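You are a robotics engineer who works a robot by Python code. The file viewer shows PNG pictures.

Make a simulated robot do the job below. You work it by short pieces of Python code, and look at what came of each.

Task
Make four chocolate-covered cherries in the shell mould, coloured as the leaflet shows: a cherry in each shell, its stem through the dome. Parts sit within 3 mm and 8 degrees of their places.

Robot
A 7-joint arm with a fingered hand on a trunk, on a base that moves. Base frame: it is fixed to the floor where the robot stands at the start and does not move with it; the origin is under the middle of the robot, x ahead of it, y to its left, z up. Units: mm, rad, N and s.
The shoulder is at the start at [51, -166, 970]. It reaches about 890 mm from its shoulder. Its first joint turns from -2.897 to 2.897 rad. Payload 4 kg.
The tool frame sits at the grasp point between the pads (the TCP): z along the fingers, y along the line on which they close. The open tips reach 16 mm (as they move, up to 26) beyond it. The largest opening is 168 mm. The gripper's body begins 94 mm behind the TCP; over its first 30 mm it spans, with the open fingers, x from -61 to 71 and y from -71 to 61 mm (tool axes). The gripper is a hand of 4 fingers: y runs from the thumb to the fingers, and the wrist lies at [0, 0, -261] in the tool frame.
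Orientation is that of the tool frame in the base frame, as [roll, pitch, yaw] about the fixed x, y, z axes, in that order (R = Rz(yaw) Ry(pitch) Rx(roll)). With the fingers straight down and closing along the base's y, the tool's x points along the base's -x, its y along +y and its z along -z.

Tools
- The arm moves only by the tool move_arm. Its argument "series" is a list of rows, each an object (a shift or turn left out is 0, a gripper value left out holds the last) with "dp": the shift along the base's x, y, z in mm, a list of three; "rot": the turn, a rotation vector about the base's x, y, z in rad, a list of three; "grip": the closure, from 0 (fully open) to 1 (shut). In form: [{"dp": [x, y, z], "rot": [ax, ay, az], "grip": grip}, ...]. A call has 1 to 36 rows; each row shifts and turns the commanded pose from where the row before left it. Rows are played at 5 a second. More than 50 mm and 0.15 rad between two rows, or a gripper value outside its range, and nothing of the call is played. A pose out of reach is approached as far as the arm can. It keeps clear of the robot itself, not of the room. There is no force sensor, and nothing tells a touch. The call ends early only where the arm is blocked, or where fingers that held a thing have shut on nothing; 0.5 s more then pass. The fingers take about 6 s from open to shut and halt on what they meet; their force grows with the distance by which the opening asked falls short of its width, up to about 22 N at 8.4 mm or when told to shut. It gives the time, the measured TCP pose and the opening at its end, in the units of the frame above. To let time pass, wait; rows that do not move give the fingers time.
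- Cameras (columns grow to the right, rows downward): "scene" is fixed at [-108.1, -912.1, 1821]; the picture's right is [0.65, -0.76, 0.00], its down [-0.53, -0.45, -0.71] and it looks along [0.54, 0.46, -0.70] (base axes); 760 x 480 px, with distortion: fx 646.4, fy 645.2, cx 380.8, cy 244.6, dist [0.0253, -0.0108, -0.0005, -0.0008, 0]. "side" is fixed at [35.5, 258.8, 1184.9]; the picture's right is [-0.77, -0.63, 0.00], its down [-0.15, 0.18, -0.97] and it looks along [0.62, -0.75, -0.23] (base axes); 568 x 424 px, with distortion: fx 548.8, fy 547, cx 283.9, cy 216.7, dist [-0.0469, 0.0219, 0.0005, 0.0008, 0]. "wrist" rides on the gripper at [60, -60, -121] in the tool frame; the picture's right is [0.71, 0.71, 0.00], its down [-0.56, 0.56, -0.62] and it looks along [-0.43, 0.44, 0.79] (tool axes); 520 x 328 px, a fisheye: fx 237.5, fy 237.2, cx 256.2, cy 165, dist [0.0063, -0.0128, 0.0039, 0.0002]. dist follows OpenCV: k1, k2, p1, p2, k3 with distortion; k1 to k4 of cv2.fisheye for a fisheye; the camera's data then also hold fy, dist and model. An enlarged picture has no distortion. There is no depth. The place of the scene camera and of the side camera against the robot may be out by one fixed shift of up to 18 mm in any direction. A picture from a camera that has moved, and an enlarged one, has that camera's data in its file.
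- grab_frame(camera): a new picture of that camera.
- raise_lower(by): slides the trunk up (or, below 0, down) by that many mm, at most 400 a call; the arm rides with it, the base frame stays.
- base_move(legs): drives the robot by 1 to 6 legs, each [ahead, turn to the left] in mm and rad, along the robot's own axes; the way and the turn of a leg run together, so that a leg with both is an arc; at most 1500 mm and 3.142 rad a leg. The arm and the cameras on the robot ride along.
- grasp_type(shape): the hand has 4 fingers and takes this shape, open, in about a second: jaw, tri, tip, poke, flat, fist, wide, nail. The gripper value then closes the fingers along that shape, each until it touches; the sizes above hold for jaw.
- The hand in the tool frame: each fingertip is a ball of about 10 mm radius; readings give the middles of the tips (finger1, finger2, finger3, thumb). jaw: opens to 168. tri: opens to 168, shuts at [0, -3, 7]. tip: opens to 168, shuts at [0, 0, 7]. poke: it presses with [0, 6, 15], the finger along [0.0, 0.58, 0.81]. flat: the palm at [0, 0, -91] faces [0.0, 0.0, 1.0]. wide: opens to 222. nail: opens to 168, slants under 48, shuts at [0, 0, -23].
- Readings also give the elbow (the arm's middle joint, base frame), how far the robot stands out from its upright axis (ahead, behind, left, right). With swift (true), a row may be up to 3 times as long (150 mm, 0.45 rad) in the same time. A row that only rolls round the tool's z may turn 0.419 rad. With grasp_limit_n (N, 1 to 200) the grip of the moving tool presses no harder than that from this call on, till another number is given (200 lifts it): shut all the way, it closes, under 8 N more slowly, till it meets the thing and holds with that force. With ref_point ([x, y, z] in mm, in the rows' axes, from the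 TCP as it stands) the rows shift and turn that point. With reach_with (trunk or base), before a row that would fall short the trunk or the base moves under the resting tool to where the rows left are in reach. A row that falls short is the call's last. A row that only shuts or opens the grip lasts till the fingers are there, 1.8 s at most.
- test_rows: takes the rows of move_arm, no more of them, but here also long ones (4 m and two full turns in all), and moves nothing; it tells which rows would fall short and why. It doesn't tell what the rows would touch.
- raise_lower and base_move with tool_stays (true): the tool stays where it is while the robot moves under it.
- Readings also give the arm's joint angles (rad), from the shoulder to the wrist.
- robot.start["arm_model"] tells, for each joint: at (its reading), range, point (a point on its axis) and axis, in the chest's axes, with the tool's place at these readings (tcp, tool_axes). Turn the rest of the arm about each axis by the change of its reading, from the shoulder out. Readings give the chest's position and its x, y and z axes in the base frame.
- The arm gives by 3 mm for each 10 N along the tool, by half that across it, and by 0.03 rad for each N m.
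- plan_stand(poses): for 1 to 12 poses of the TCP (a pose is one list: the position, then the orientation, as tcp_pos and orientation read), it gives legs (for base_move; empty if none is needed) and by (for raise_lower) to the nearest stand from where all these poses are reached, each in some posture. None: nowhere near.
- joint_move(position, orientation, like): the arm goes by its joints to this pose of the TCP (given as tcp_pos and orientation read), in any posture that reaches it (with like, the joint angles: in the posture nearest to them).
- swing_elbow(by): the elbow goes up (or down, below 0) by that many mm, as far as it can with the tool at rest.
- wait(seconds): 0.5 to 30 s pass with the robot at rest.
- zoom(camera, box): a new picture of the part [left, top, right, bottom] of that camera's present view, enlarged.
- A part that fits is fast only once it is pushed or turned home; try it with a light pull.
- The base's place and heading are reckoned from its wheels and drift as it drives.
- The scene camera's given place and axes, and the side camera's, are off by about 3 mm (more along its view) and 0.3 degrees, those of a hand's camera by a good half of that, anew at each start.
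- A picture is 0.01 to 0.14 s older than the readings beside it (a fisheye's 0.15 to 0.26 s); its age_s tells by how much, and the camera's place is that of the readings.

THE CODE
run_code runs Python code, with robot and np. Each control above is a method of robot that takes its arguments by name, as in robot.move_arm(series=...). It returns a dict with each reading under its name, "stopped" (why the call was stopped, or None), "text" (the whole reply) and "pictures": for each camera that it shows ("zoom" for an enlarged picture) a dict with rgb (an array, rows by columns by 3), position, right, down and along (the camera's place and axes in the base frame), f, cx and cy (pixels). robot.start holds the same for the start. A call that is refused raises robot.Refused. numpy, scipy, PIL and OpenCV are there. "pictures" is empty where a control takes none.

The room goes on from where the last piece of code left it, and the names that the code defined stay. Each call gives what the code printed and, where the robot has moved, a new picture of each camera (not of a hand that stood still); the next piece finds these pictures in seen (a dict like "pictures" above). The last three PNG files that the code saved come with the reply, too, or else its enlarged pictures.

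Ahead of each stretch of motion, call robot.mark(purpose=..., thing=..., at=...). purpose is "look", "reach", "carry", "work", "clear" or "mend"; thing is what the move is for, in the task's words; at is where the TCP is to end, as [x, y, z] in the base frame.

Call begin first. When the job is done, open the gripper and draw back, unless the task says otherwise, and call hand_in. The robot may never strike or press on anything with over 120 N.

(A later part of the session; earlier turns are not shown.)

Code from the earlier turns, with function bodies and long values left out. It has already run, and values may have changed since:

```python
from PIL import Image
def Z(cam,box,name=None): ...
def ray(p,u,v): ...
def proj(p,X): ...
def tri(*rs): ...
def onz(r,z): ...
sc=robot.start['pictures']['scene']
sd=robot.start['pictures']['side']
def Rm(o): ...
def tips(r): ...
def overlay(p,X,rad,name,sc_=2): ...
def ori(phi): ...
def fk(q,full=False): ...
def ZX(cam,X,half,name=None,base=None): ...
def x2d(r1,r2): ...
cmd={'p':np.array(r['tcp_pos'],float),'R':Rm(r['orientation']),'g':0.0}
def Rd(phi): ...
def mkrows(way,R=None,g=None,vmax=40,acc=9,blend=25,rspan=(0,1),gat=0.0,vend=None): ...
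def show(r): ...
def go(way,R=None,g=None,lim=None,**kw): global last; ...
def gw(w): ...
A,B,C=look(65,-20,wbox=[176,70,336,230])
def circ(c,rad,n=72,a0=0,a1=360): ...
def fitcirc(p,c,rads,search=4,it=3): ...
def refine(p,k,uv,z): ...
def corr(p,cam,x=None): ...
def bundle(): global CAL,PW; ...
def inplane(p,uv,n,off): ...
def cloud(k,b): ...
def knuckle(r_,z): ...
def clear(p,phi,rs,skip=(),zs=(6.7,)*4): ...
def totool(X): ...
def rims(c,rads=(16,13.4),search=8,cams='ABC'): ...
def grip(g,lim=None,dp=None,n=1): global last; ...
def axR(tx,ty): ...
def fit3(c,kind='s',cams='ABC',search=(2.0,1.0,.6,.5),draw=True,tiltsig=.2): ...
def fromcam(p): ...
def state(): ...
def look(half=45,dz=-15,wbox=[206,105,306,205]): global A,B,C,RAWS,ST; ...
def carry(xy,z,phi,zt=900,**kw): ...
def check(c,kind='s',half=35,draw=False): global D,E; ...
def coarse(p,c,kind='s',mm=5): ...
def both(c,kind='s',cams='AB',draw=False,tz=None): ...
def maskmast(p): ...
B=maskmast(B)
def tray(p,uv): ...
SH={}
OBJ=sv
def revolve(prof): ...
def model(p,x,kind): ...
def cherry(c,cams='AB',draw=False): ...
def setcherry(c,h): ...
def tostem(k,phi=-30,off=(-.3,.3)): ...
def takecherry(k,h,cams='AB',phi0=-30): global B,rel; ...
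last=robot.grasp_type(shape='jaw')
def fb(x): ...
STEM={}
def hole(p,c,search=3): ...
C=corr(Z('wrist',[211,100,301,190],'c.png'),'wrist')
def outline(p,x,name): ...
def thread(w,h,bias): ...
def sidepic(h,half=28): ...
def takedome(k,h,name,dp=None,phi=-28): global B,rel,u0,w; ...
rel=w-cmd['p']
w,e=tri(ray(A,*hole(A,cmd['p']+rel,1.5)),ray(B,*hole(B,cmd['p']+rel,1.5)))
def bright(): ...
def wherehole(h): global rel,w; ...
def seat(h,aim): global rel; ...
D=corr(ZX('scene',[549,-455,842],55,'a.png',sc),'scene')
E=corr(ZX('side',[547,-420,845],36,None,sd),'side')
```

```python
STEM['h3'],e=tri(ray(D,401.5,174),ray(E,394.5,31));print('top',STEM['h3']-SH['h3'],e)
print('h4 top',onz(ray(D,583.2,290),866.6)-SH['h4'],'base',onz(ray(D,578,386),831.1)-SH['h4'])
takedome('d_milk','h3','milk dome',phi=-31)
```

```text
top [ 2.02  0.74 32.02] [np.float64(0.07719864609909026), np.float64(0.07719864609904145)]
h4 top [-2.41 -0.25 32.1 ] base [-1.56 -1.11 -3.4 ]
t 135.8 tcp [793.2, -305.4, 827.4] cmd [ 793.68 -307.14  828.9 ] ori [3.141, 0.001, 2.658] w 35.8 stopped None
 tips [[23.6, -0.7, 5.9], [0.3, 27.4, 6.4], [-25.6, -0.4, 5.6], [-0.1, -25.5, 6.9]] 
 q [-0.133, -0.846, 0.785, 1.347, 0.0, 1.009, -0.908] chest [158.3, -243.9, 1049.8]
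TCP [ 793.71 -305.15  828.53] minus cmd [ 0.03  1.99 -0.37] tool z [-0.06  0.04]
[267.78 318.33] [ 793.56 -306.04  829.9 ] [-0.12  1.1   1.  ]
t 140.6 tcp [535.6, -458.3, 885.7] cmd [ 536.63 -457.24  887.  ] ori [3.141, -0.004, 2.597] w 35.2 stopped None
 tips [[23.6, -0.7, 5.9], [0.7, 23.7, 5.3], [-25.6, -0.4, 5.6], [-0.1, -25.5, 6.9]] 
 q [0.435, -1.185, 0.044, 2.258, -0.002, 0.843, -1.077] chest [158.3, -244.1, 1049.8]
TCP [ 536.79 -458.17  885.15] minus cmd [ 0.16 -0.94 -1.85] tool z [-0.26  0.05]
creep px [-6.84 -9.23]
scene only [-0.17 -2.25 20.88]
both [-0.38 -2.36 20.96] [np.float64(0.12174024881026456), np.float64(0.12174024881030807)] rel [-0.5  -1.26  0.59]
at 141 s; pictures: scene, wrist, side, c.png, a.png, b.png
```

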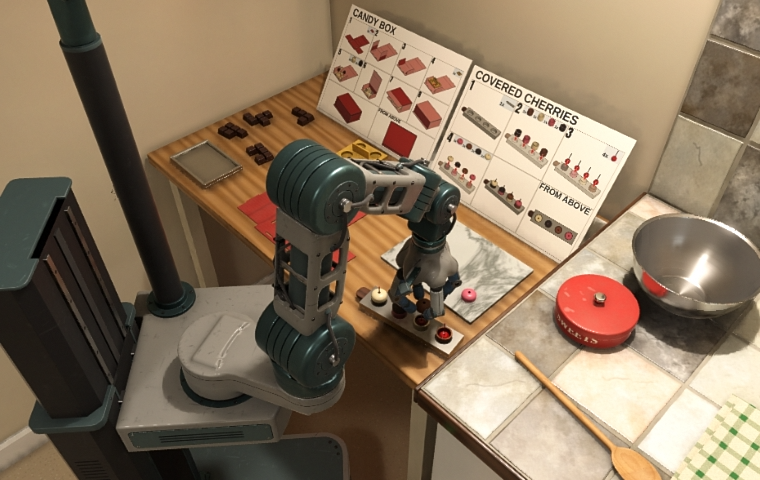

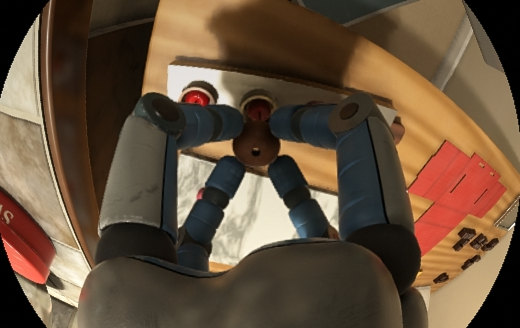

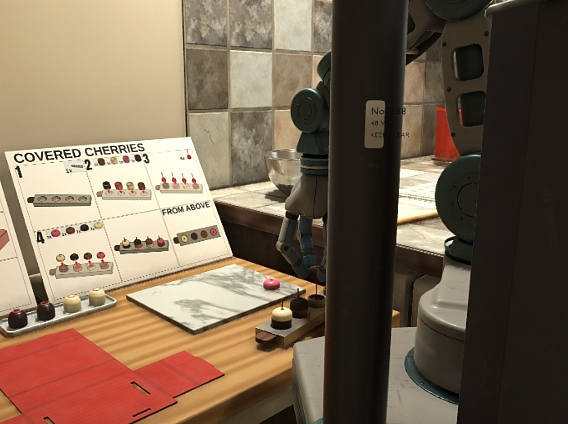

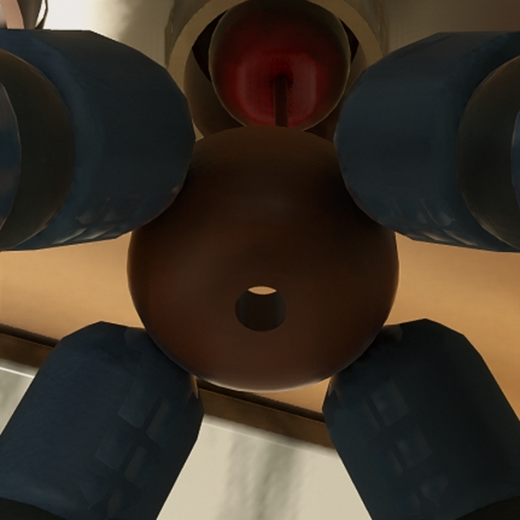

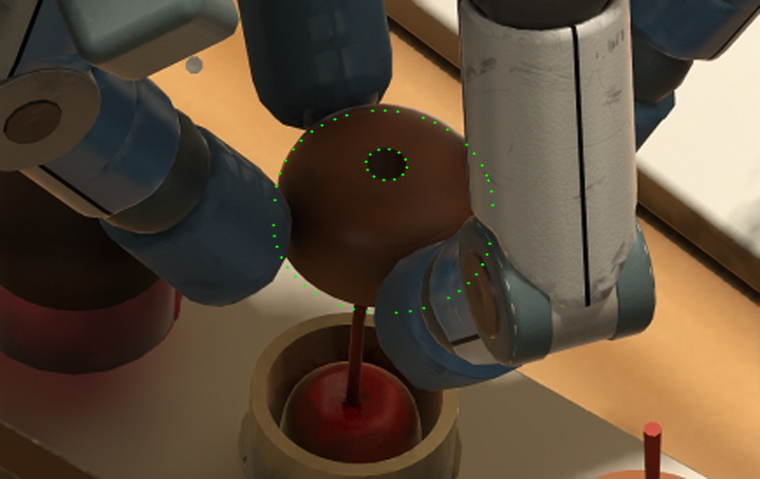

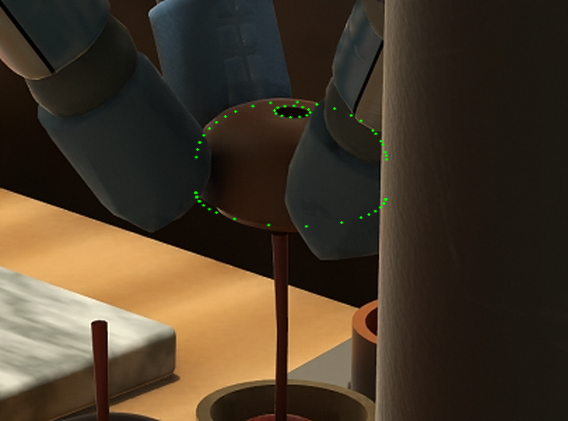

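```python
def thread2(h,bias):
    global rel
    rel=w-cmd['p'];d=np.r_[STEM[h][:2]+bias+[-.5,-.3]-w[:2],0]
    go([cmd['p']+d+[0,0,-4],cmd['p']+d+[0,0,878.5-w[2]]],vmax=5,acc=4,vend=3,blend=2);wherehole(h)
    d=np.r_[STEM[h][:2]+bias-w[:2],0];print('left',d);d*=.7*(np.linalg.norm(d)>.4)
    go([cmd['p']+d+[0,0,-2],cmd['p']+d+[0,0,863-w[2]]],vmax=4,acc=3,vend=4,blend=1);wherehole(h);bright()
thread2('h3',np.array([-.6,-.2]))
```

```text
t 141.5 tcp [535.9, -455.0, 875.7] cmd [ 535.91 -455.37  877.91] ori [-3.14, -0.004, 2.597] w 35.2 stopped None
 tips [[23.6, -0.7, 5.9], [0.7, 23.7, 5.3], [-25.6, -0.4, 5.6], [-0.1, -25.5, 6.9]] 
 q [0.429, -1.19, 0.061, 2.276, -0.002, 0.81, -1.066] chest [158.1, -244.1, 1049.8]
TCP [ 535.63 -455.04  877.4 ] minus cmd [-0.28  0.33 -0.52] tool z [-0.19 -0.07]
hole [ 1.42  1.02 44.42] pred [ 0.92  0.24 43.89] [np.float64(0.05533182535852582), np.float64(0.055331825358428406)]
left [ 0.   -0.48  0.  ]
t 142.7 tcp [536.7, -455.1, 862.1] cmd [ 535.91 -455.71  861.89] ori [-3.14, -0.004, 2.597] w 35.2 stopped None
 tips [[23.6, -0.7, 5.9], [0.7, 23.7, 5.3], [-25.6, -0.4, 5.6], [-0.1, -25.5, 6.9]] 
 q [0.428, -1.187, 0.098, 2.293, -0.002, 0.754, -1.068] chest [158.2, -244.1, 1049.8]
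TCP [ 535.45 -455.73  862.18] minus cmd [-0.46 -0.02  0.29] tool z [-0.17  0.08]
hole [ 1.67  0.82 29.47] pred [ 1.42  0.68 28.39] [np.float64(0.11184320243867592), np.float64(0.11184320243883773)]
at 143 s; pictures: scene, wrist, side, a.png, b.png, c.png
```

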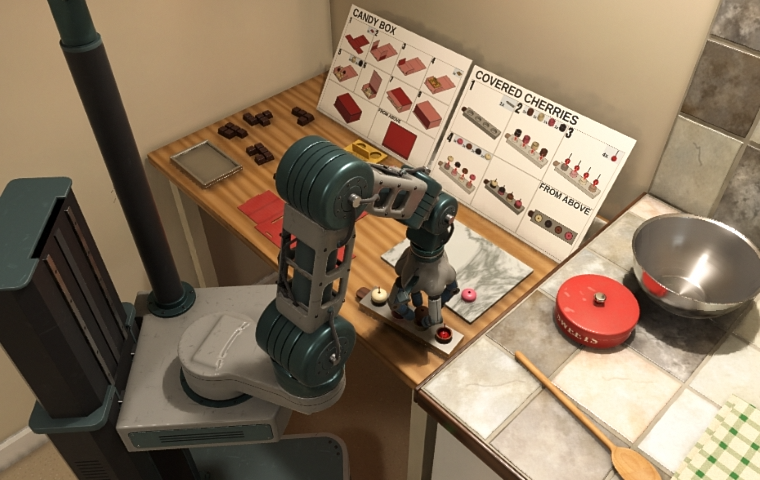

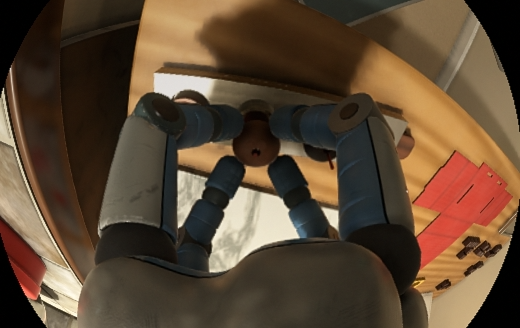

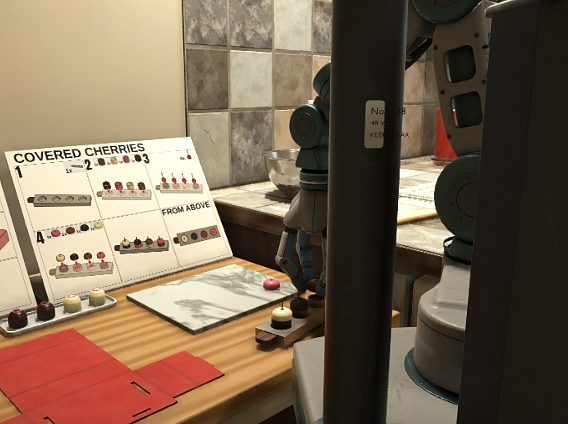

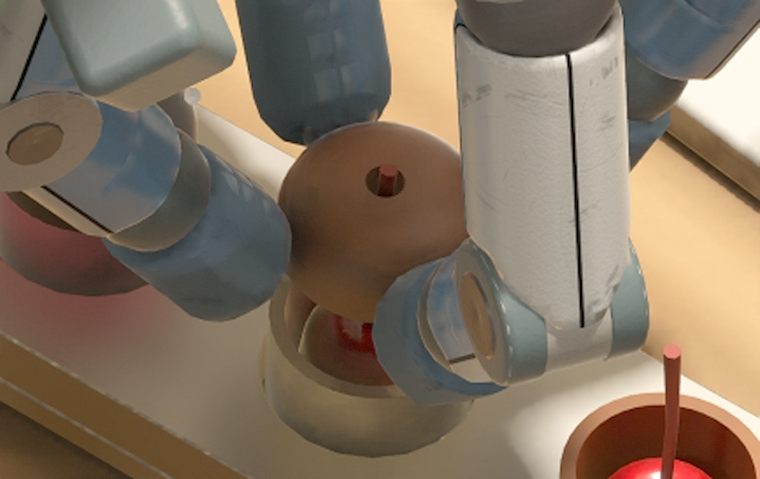

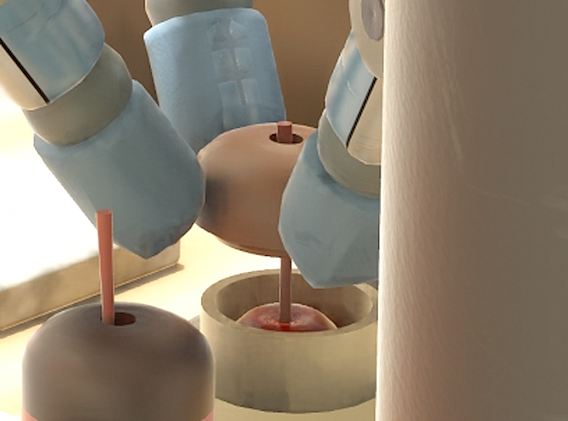

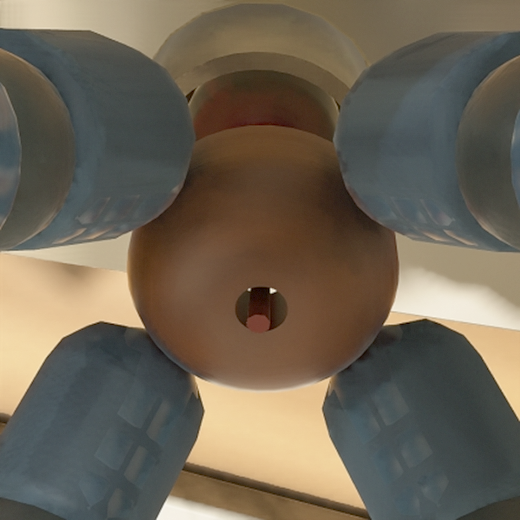

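```python
seat('h3',np.array([-.5,-.4]))
w,e=tri(ray(A,*hole(A,np.r_[SH['h3'][:2],848.6],2)),ray(B,*hole(B,np.r_[SH['h3'][:2],848.6],2)));print(w-SH['h3'],e)
```

```text
t 143.8 tcp [533.5, -455.6, 849.6] cmd [ 533.74 -456.93  851.11] ori [-3.14, -0.006, 2.597] w 35.2 stopped None
 tips [[23.6, -0.7, 5.9], [0.7, 23.7, 5.3], [-25.6, -0.4, 5.6], [-0.1, -25.5, 6.9]] 
 q [0.431, -1.185, 0.127, 2.311, -0.002, 0.709, -1.075] chest [158.2, -244.1, 1049.8]
TCP [ 534.33 -456.1   850.27] minus cmd [ 0.59  0.83 -0.84] tool z [-0.32  0.07]
hole [-0.5  -0.68 17.72] pred [-0.5  -0.4  18.69] [np.float64(0.012699717168755998), np.float64(0.012699717168837353)]
t 144.8 tcp [534.8, -456.3, 843.8] cmd [ 533.74 -456.7   846.48] ori [-3.14, -0.004, 2.597] w 35.7 stopped None
 tips [[23.6, -0.7, 5.9], [0.7, 23.7, 5.3], [-25.6, -0.4, 5.6], [-0.1, -25.5, 6.9]] 
 q [0.431, -1.183, 0.14, 2.314, -0.002, 0.691, -1.075] chest [158.2, -244.1, 1049.8]
TCP [ 533.9 -456.7  846.1] minus cmd [ 0.16 -0.   -0.38] tool z [-0.2  -0.04]
[-0.12 -0.44 14.02] [np.float64(0.06330038782108156), np.float64(0.06330038782089048)]
at 145 s; pictures: scene, wrist, side, a.png, b.png, c.png
```

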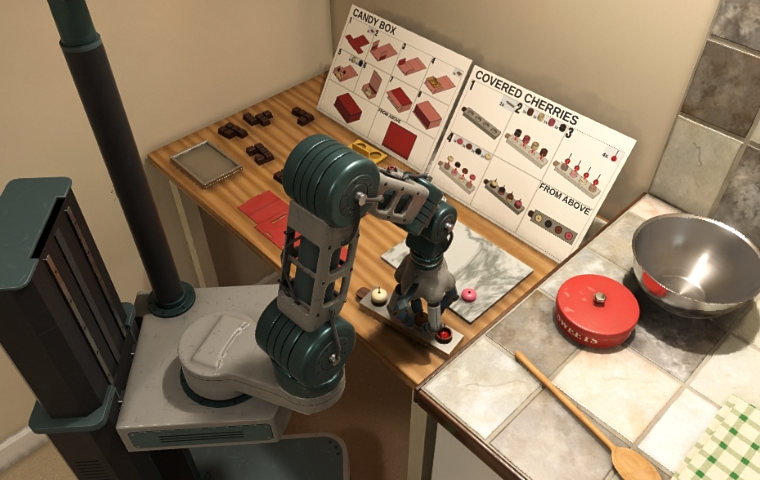

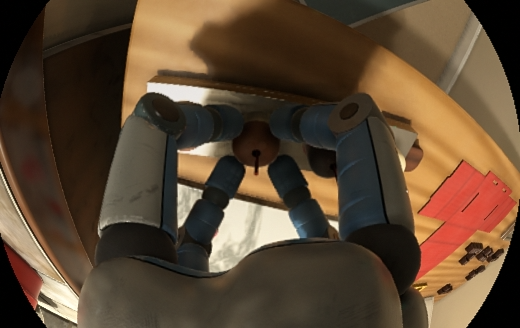

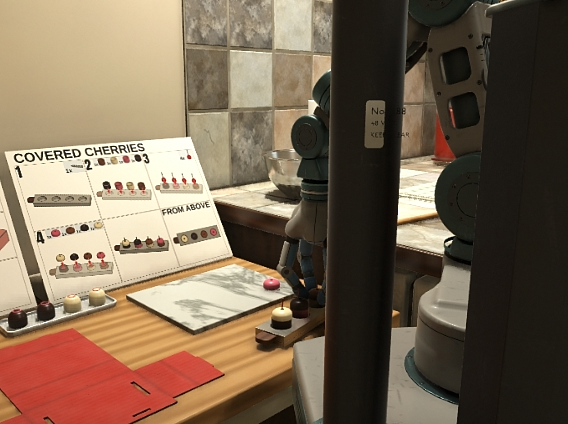

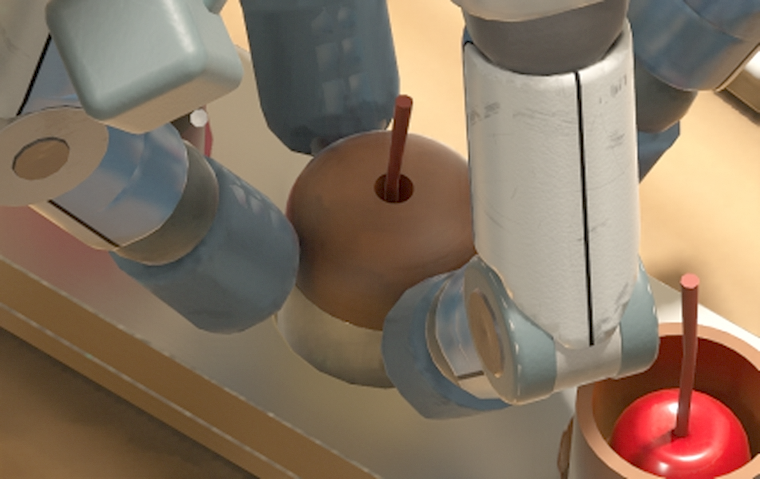

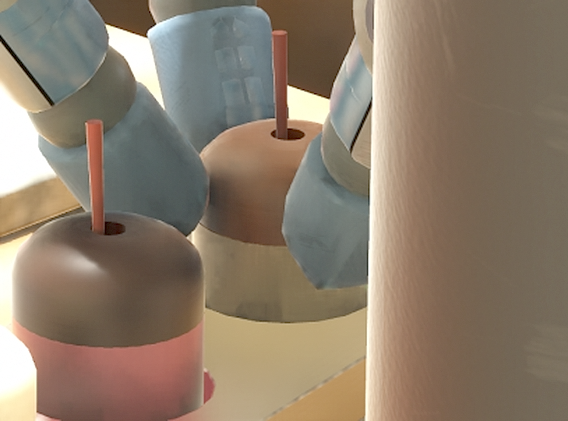

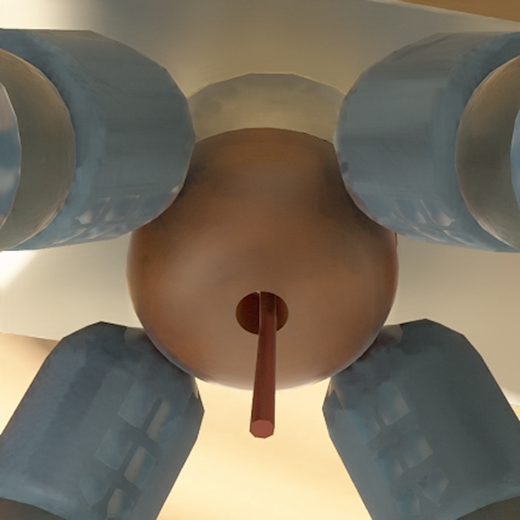

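```python
robot.mark(purpose='clear',thing='milk dome',at=cmd['p'].tolist())
grip(gw(41))
robot.mark(purpose='reach',thing='pink dome',at=[*PW['d_pink'][:2],829])
carry(PW['d_pink'][:2]+[-.3,.5],829.1,-31,zt=906,blend=[18,30],vend=4)
look(35,-10,wbox=[211,100,301,190]);print([onz(tray(C,hole(C,ST[0]+[0,0,1])),z) for z in (-2,-1,0)])
D=corr(ZX('scene',[551,-485,845],36,'a.png',sc),'scene')
```

```text
t 145.8 tcp [534.7, -456.4, 843.6] cmd [ 533.74 -456.7   846.48] ori [-3.14, -0.004, 2.597] w 40.8 stopped None
 tips [[28.7, -0.1, 6.7], [0.3, 29.7, 7.4], [-30.3, 0.7, 6.7], [0.4, -29.6, 7.3]] 
 q [0.431, -1.183, 0.14, 2.314, -0.002, 0.691, -1.075] chest [158.2, -244.1, 1049.8]
t 148.9 tcp [659.2, -483.2, 826.7] cmd [ 658.56 -482.89  829.1 ] ori [3.139, 0.001, 2.598] w 41.3 stopped None
 tips [[29.6, 0.0, 6.0], [0.3, 29.7, 7.4], [-30.3, 0.7, 6.7], [0.4, -29.6, 7.3]] 
 q [0.314, -0.993, 0.508, 1.831, -0.003, 0.803, -1.147] chest [158.2, -244.1, 1049.9]
TCP [ 658.48 -483.45  829.35] minus cmd [-0.08 -0.56  0.25] tool z [0.01 0.11]
[array([ 1.76, -2.43, -2.  ]), array([ 1.27, -1.94, -1.  ]), array([ 0.79, -1.45,  0.  ])]
at 149 s; pictures: scene, wrist, side, b.png, c.png, a.png
```

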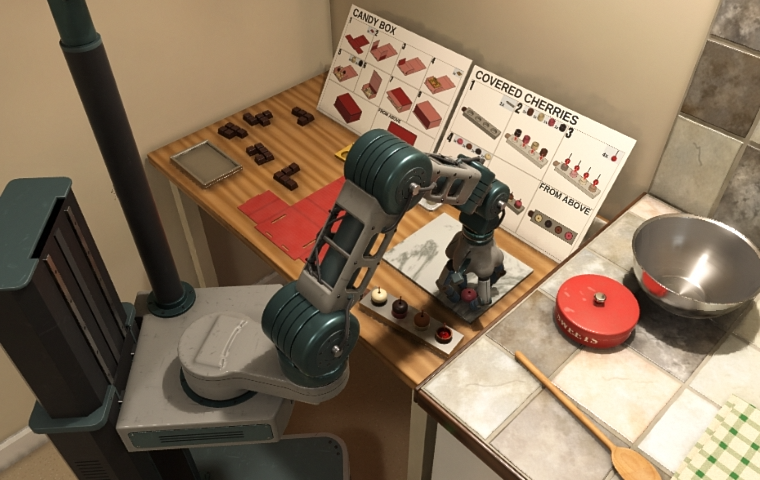

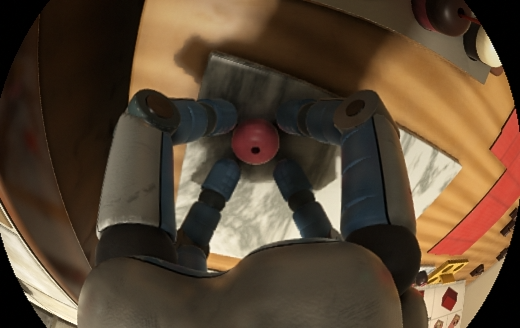

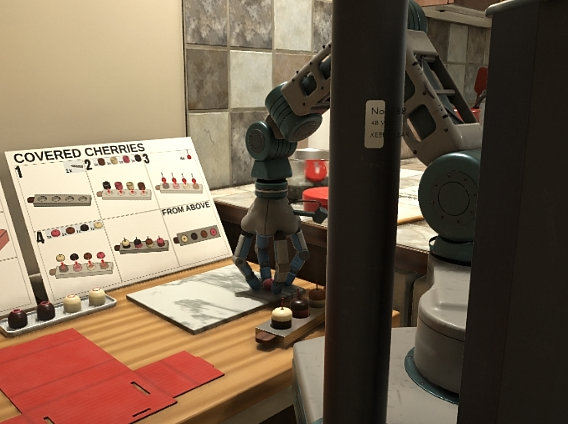

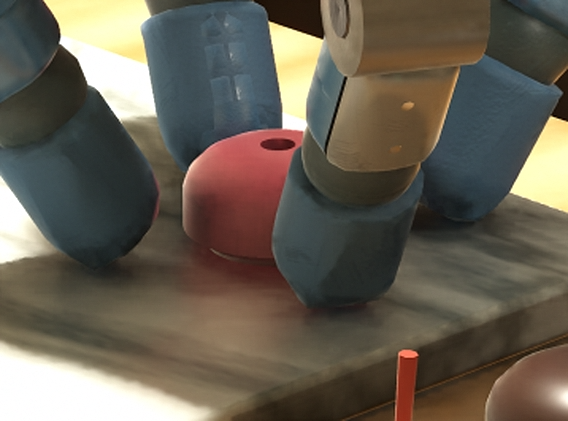

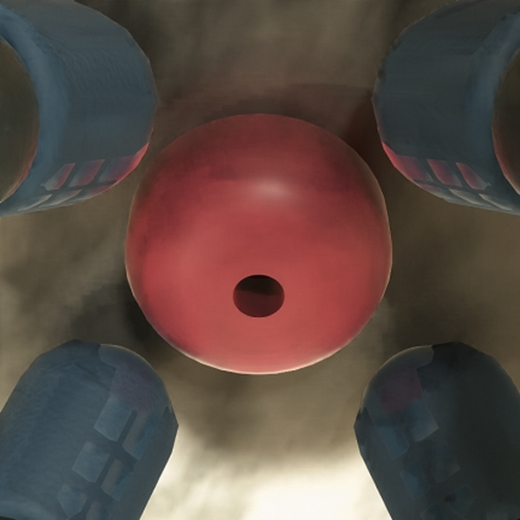

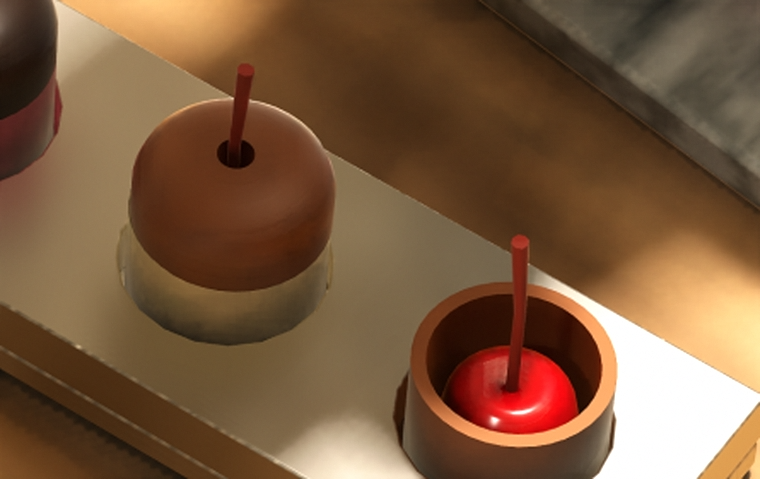

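```python
STEM['h4']=onz(ray(D,520,240.5),866.6);print(STEM['h4']-SH['h4'],'h3 top',onz(ray(D,246,69),866.6)-SH['h3'],fitcirc(D,SH['h4'],[16,13.4],4))
grip(gw(27),2,dp=np.array([-1.,-.6,-.5]),n=3)
look(35,-10,wbox=[211,100,301,190]);Bp=B
u0=hole(C,ST[0]+[0,0,1]);w0,e=tri(ray(A,*hole(A,PW['d_pink'])),ray(B,*hole(B,PW['d_pink'],2)));rel=w0-cmd['p'];print(u0,w0,e,rel)
assert last['width']>27.5 and np.linalg.norm(u0-[266,303])<18 and np.linalg.norm(w0-PW['d_pink'])<2.5
robot.mark(purpose='carry',thing='pink dome',at=[*SH['h4'][:2],847])
e=np.r_[STEM['h4'][:2],887]-rel
carry(e[:2],e[2],-31,zt=900,vmax=24,acc=5,vend=5,blend=[25,10])
look(35,-15,wbox=[211,100,301,190]);print('creep px',hole(C,ST[0]+[0,0,1])-u0)
ra=ray(A,*hole(A,cmd['p']+rel));w=onz(ra,cmd['p'][2]+rel[2]-.5);print('scene only',w-STEM['h4'])
outline(A,np.r_[w,0,0],'a.png');Image.fromarray(np.hstack([Bp['rgb'],B['rgb']])).save('b.png')
```

```text
[-2.3  -0.16 32.1 ] h3 top [ 1.7  -0.11 31.99] (array([ 538.56, -508.15,  834.5 ]), np.float64(0.7509082457450424), 136)
t 149.8 tcp [658.6, -483.0, 827.4] cmd [ 657.56 -483.49  828.6 ] ori [3.141, 0.001, 2.598] w 31.4 stopped None
 tips [[24.1, -0.1, 5.4], [1.0, 23.4, 5.2], [-24.1, 0.5, 5.9], [0.0, -24.1, 6.1]] 
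 q [0.316, -0.993, 0.506, 1.834, -0.003, 0.801, -1.148] chest [158.1, -244.1, 1049.8]
TCP [ 658.15 -484.81  829.23] minus cmd [ 0.59 -1.31  0.63] tool z [0.07 0.08]
[266.38 306.42] [ 657.2  -483.6   829.87] [np.float64(0.028096273033028498), np.float64(0.028096273033314568)] [-0.36 -0.11  1.27]
t 152.8 tcp [537.7, -508.7, 882.6] cmd [ 536.62 -508.32  885.73] ori [3.139, 0.001, 2.598] w 31.2 stopped None
 tips [[24.1, -0.1, 5.4], [1.0, 23.4, 5.2], [-24.1, 0.5, 5.9], [0.0, -24.1, 6.1]] 
 q [0.518, -1.115, 0.11, 2.183, -0.003, 0.846, -1.229] chest [158.3, -244.2, 1049.8]
TCP [ 537.05 -509.04  883.64] minus cmd [ 0.44 -0.72 -2.1 ] tool z [-0.    0.11]
creep px [-1.18  0.72]
scene only [ 0.11 -0.5  19.9 ]
at 153 s; pictures: scene, wrist, side, c.png, a.png, b.png
```

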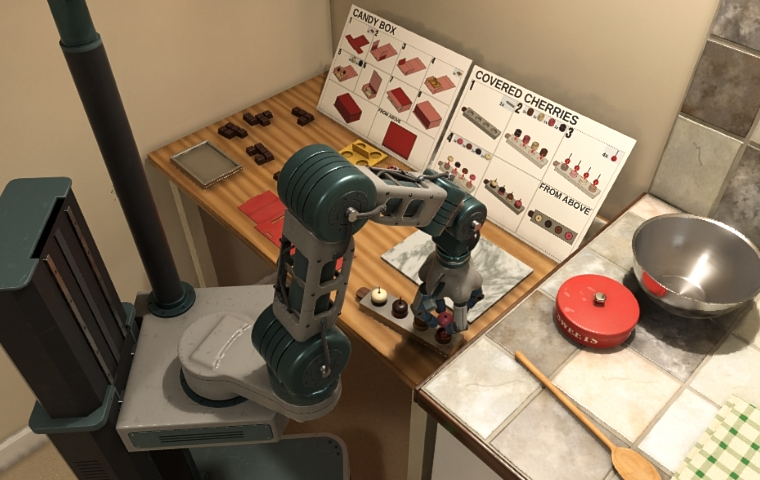

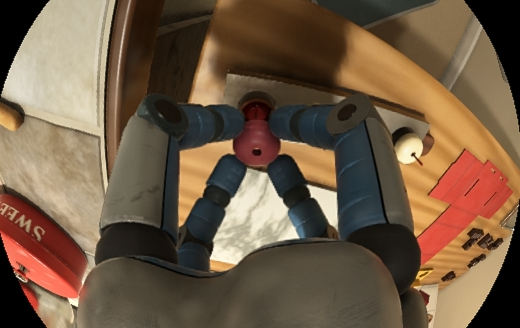

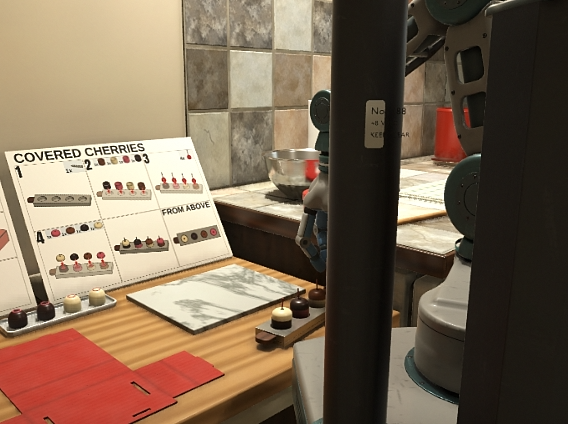

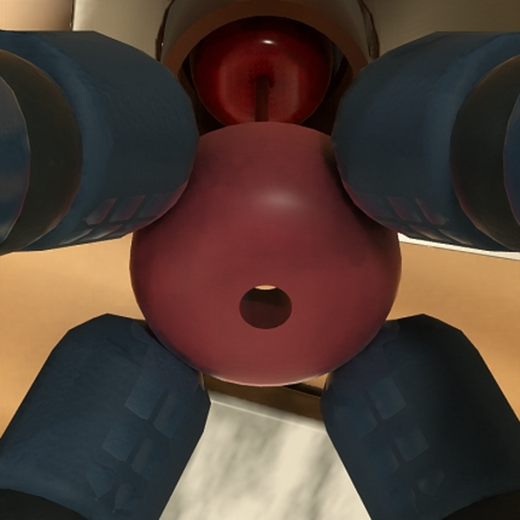

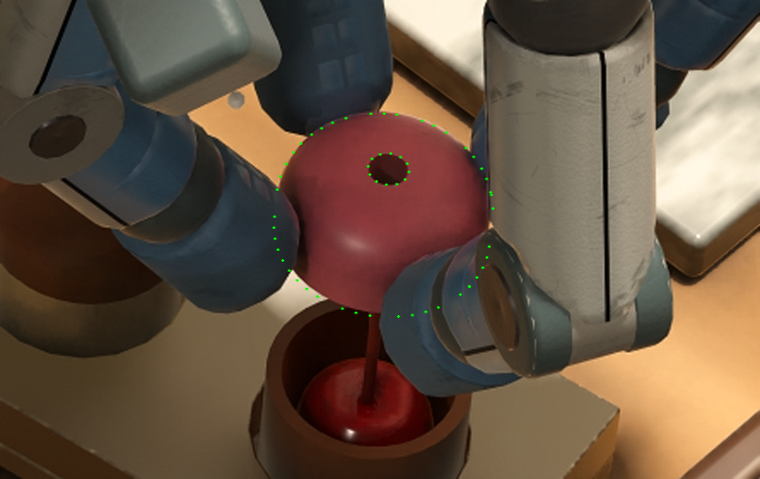

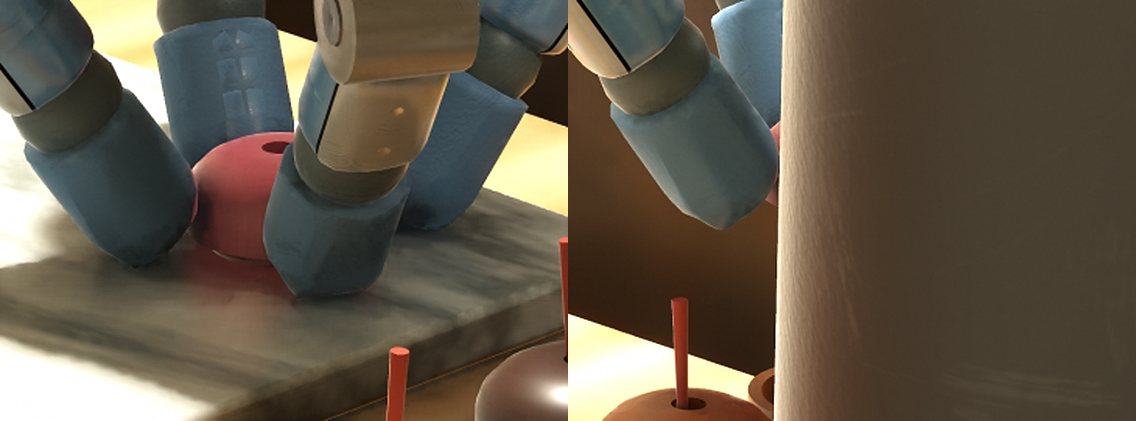

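```python
o,d=ray(Bp,134,268);nx=Rd(-31)[:,0];V=o+d*(5.8-(o-w0)@nx)/(d@nx)-w0;print(V,V@Rd(-31))
o,d=ray(B,154,230);w,e=tri(ra,(o-V,d));print(w-STEM['h4'],e,'rel',w-cmd['p'])
o,d=ray(Bp,25,146);V2=o+d*(0-(o-w0)@nx)/(d@nx)-w0;o,d=ray(B,43,111);print(tri(ra,(o-V2,d))[0]-STEM['h4'])
```

```text
[  9.18  26.54 -15.95] [ 5.8  27.48 15.95]
[ 0.24 -0.36 19.23] [np.float64(0.2934152342369685), np.float64(0.2934152342368644)] rel [-0.12 -0.47  0.1 ]
[ 1.11  0.1  18.55]
at 153 s; pictures: none, as the robot has not moved
```

```python
w=w+[.2,.1,-.1];rel=w-cmd['p']
thread(w,'h4',[-.1,-.55]);wherehole('h4');bright()
```

```text
t 154.4 tcp [536.3, -508.3, 862.1] cmd [ 536.07 -508.61  863.  ] ori [3.139, 0.001, 2.598] w 31.2 stopped None
 tips [[24.1, -0.1, 5.4], [1.0, 23.4, 5.2], [-24.1, 0.5, 5.9], [0.0, -24.1, 6.1]] 
 q [0.52, -1.115, 0.157, 2.215, -0.003, 0.77, -1.23] chest [158.1, -244.2, 1049.8]
TCP [ 535.87 -508.42  862.75] minus cmd [-0.2   0.19 -0.25] tool z [0.   0.14]
TCP [ 535.87 -508.42  862.75] minus cmd [-0.2   0.19 -0.25] tool z [0.   0.14]
hole [-2.71  0.21 28.5 ] pred [-2.4  -0.71 28.5 ] None
at 154 s; pictures: scene, wrist, side, a.png, b.png, c.png
```

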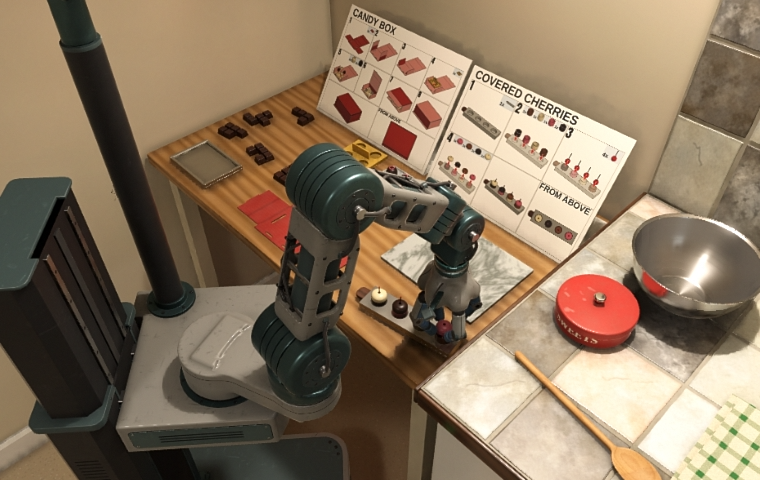

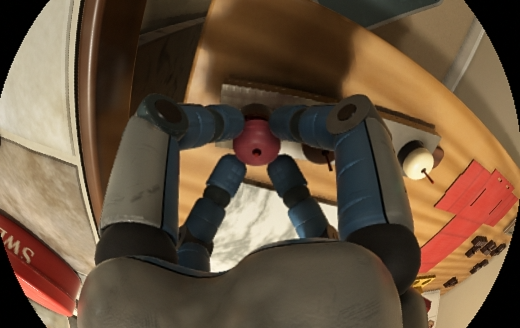

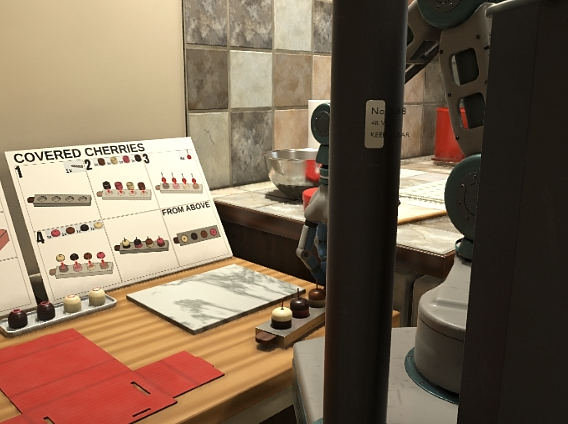

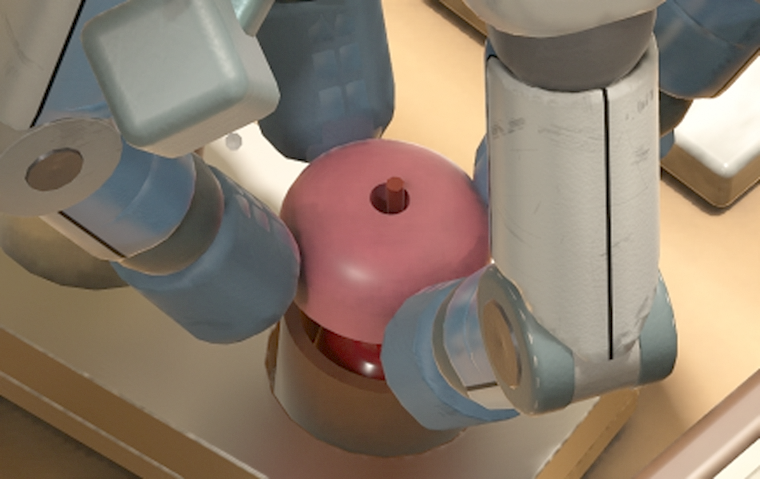

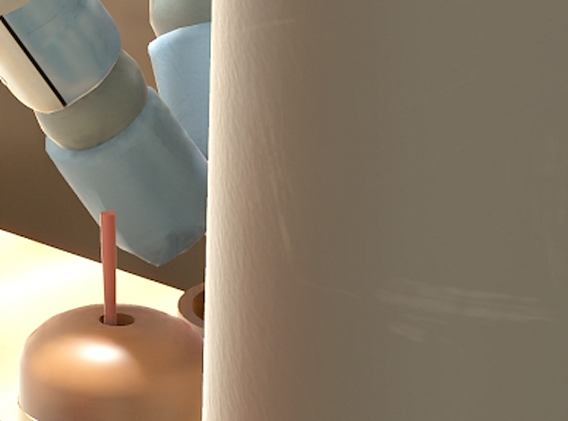

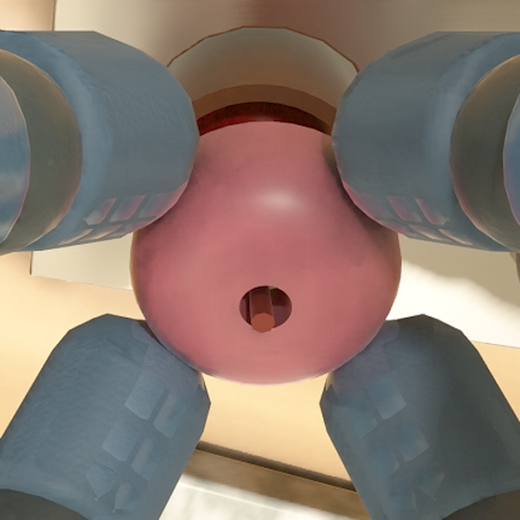

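```python
o,d=ray(B,159,265.5);w2=tri(ray(A,*proj(A,w)[0]),(o-V,d))[0];print(w2-SH['h4']);w=(w+w2)/2
seat('h4',np.array([-.5,-.35]))
print(onz(ray(A,*hole(A,np.r_[SH['h4'][:2],848.6],2)),848.55)-SH['h4'])
```

```text
[-4.07 -0.59 30.05]
t 155.7 tcp [538.4, -508.2, 851.6] cmd [ 538.97 -508.77  852.53] ori [3.139, 0.001, 2.598] w 31.1 stopped None
 tips [[24.1, -0.1, 5.4], [-0.3, 24.1, 7.3], [-22.9, 0.4, 5.5], [0.0, -24.1, 6.1]] 
 q [0.515, -1.112, 0.188, 2.218, -0.003, 0.735, -1.23] chest [158.2, -244.2, 1049.8]
TCP [ 537.34 -509.42  852.52] minus cmd [-1.63 -0.64 -0.01] tool z [0.05 0.11]
hole [-0.85  0.25 18.8 ] pred [-0.5  -0.35 18.8 ] None
t 157.0 tcp [539.6, -509.9, 846.3] cmd [ 539.25 -509.25  846.93] ori [3.139, 0.001, 2.598] w 31.1 stopped None
 tips [[24.1, -0.1, 5.4], [-0.2, 23.8, 5.6], [-23.2, 0.3, 6.5], [0.0, -24.1, 6.1]] 
 q [0.515, -1.107, 0.206, 2.217, -0.003, 0.717, -1.234] chest [158.2, -244.2, 1049.8]
TCP [ 539.27 -509.69  847.06] minus cmd [ 0.02 -0.44  0.13] tool z [0.09 0.08]
[ 0.62 -1.48 14.05]
at 157 s; pictures: scene, wrist, side, a.png, b.png, c.png
```

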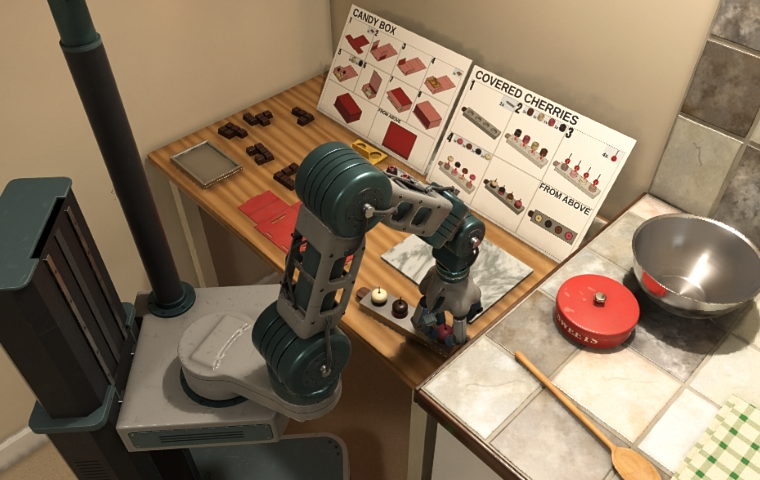

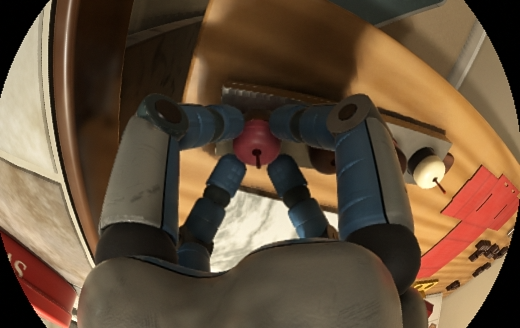

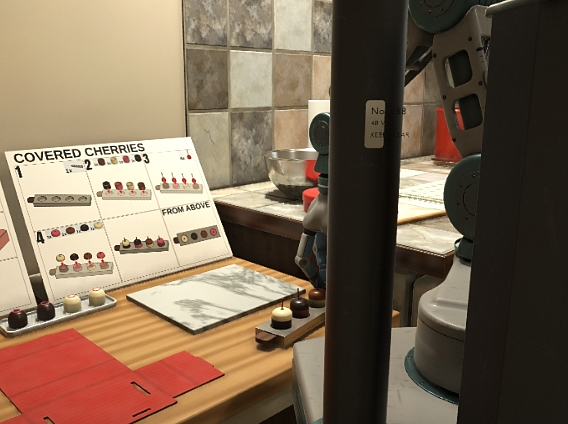

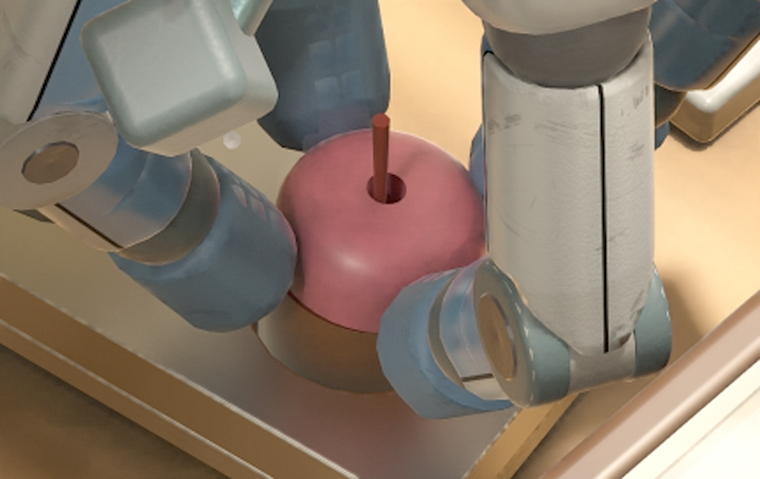

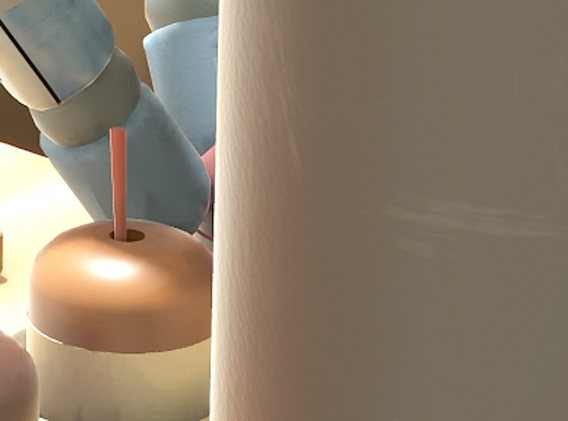

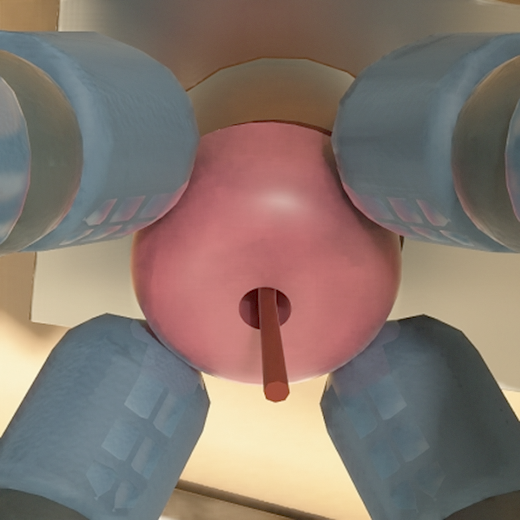

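```python
go([cmd['p']+[-1.1,1.3,.1]])
look(35,-10,wbox=[211,100,301,190]);bright()
w=onz(ray(A,*hole(A,np.r_[SH['h4'][:2],848.6],2)),848.55);print(w-SH['h4'],w-PW['h4'])
```

```text
t 157.8 tcp [537.7, -508.8, 846.9] cmd [ 538.15 -507.95  847.03] ori [3.139, 0.001, 2.598] w 31.0 stopped None
 tips [[24.1, -0.1, 5.4], [-0.2, 23.8, 5.6], [-23.2, 0.3, 6.5], [0.0, -24.1, 6.1]] 
 q [0.515, -1.112, 0.201, 2.224, -0.003, 0.716, -1.23] chest [158.2, -244.2, 1049.8]
TCP [ 537.3  -509.65  846.91] minus cmd [-0.84 -1.69 -0.12] tool z [0.11 0.15]
[-0.84  0.18 14.05] [ 0.03 -0.01 27.11]
at 158 s; pictures: scene, wrist, side, a.png, b.png, c.png
```

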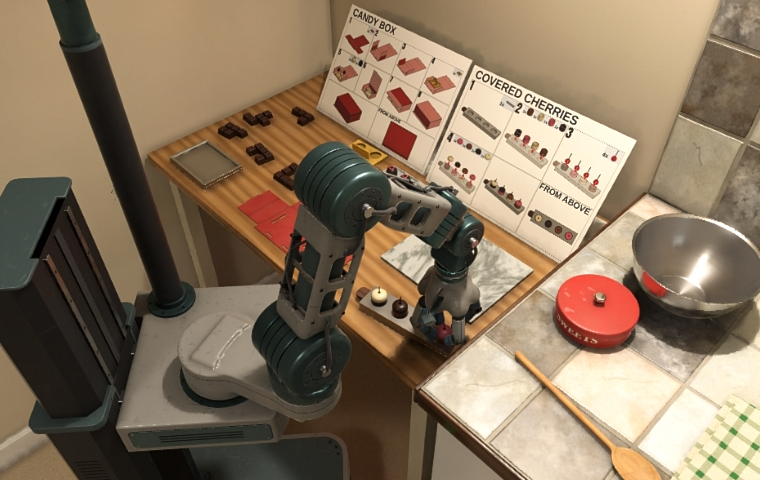

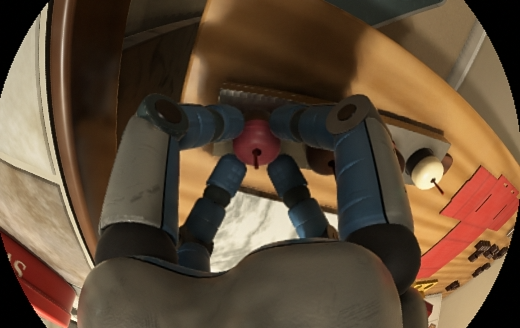

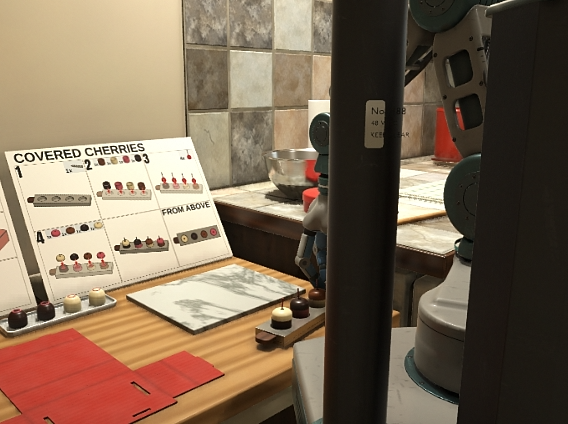

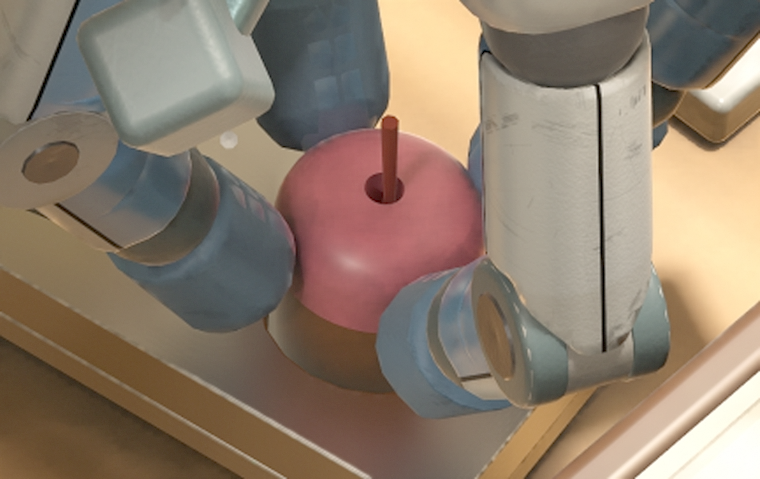

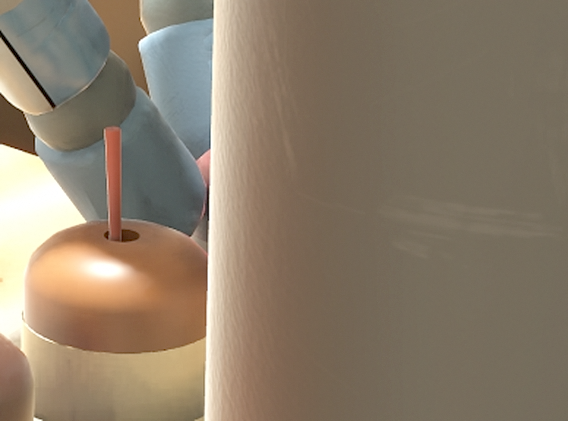

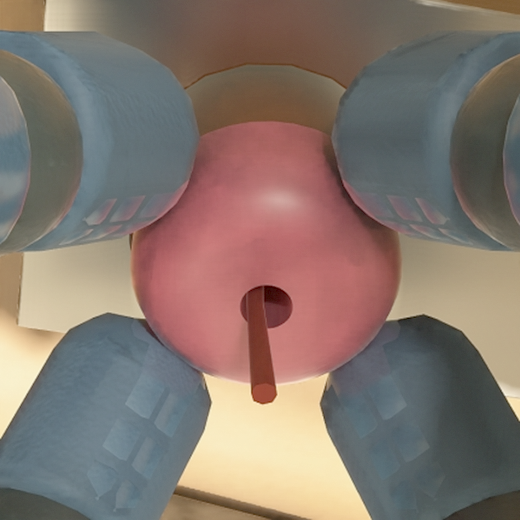

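```python
robot.mark(purpose='clear',thing='pink dome',at=[580,-440,1000])
grip(gw(41))
go([cmd['p']+[0,0,95],[580,-440,1000]],g=0.0,gat=.52,vmax=14,acc=6,vend=2,blend=35,lim=200)
if last['width']<160: grip(0.0,n=2)
D=corr(ZX('scene',[547,-430,840],68,'a.png',sc),'scene');E=corr(ZX('side',[545,-405,838],44,'b.png',sd),'side')
wf=robot.grab_frame(camera='wrist')['pictures']['wrist'];uv=proj(wf,np.array([SH['h1'],SH['h4']]));print(uv)
F=corr(Z('wrist',[int(uv[:,0].min()-25),max(0,int(uv[:,1].min()-30)),int(uv[:,0].max()+25),int(uv[:,1].max()+30)],'c.png'),'wrist')
```

```text
t 158.9 tcp [537.7, -508.8, 846.9] cmd [ 538.15 -507.95  847.03] ori [3.139, 0.001, 2.598] w 41.5 stopped None
 tips [[29.8, 0.6, 5.7], [0.8, 28.8, 6.8], [-28.8, -0.1, 5.8], [0.2, -28.2, 6.0]] 
 q [0.515, -1.112, 0.201, 2.224, -0.003, 0.716, -1.23] chest [158.2, -244.2, 1049.8]
t 162.8 tcp [579.4, -439.0, 998.4] cmd [ 580. -440. 1000.] ori [3.139, 0.001, 2.598] w 167.7 stopped None
 tips [[93.5, -0.9, 7.2], [-0.4, 94.3, 7.7], [-93.7, -0.6, 7.3], [0.7, -94.6, 5.8]] 
 q [0.316, -1.105, -0.044, 1.927, -0.007, 1.255, -1.035] chest [158.3, -244.1, 1049.8]
[[334.69  56.77]
 [207.34  33.09]]
at 163 s; pictures: scene, wrist, side, a.png, b.png, c.png
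```

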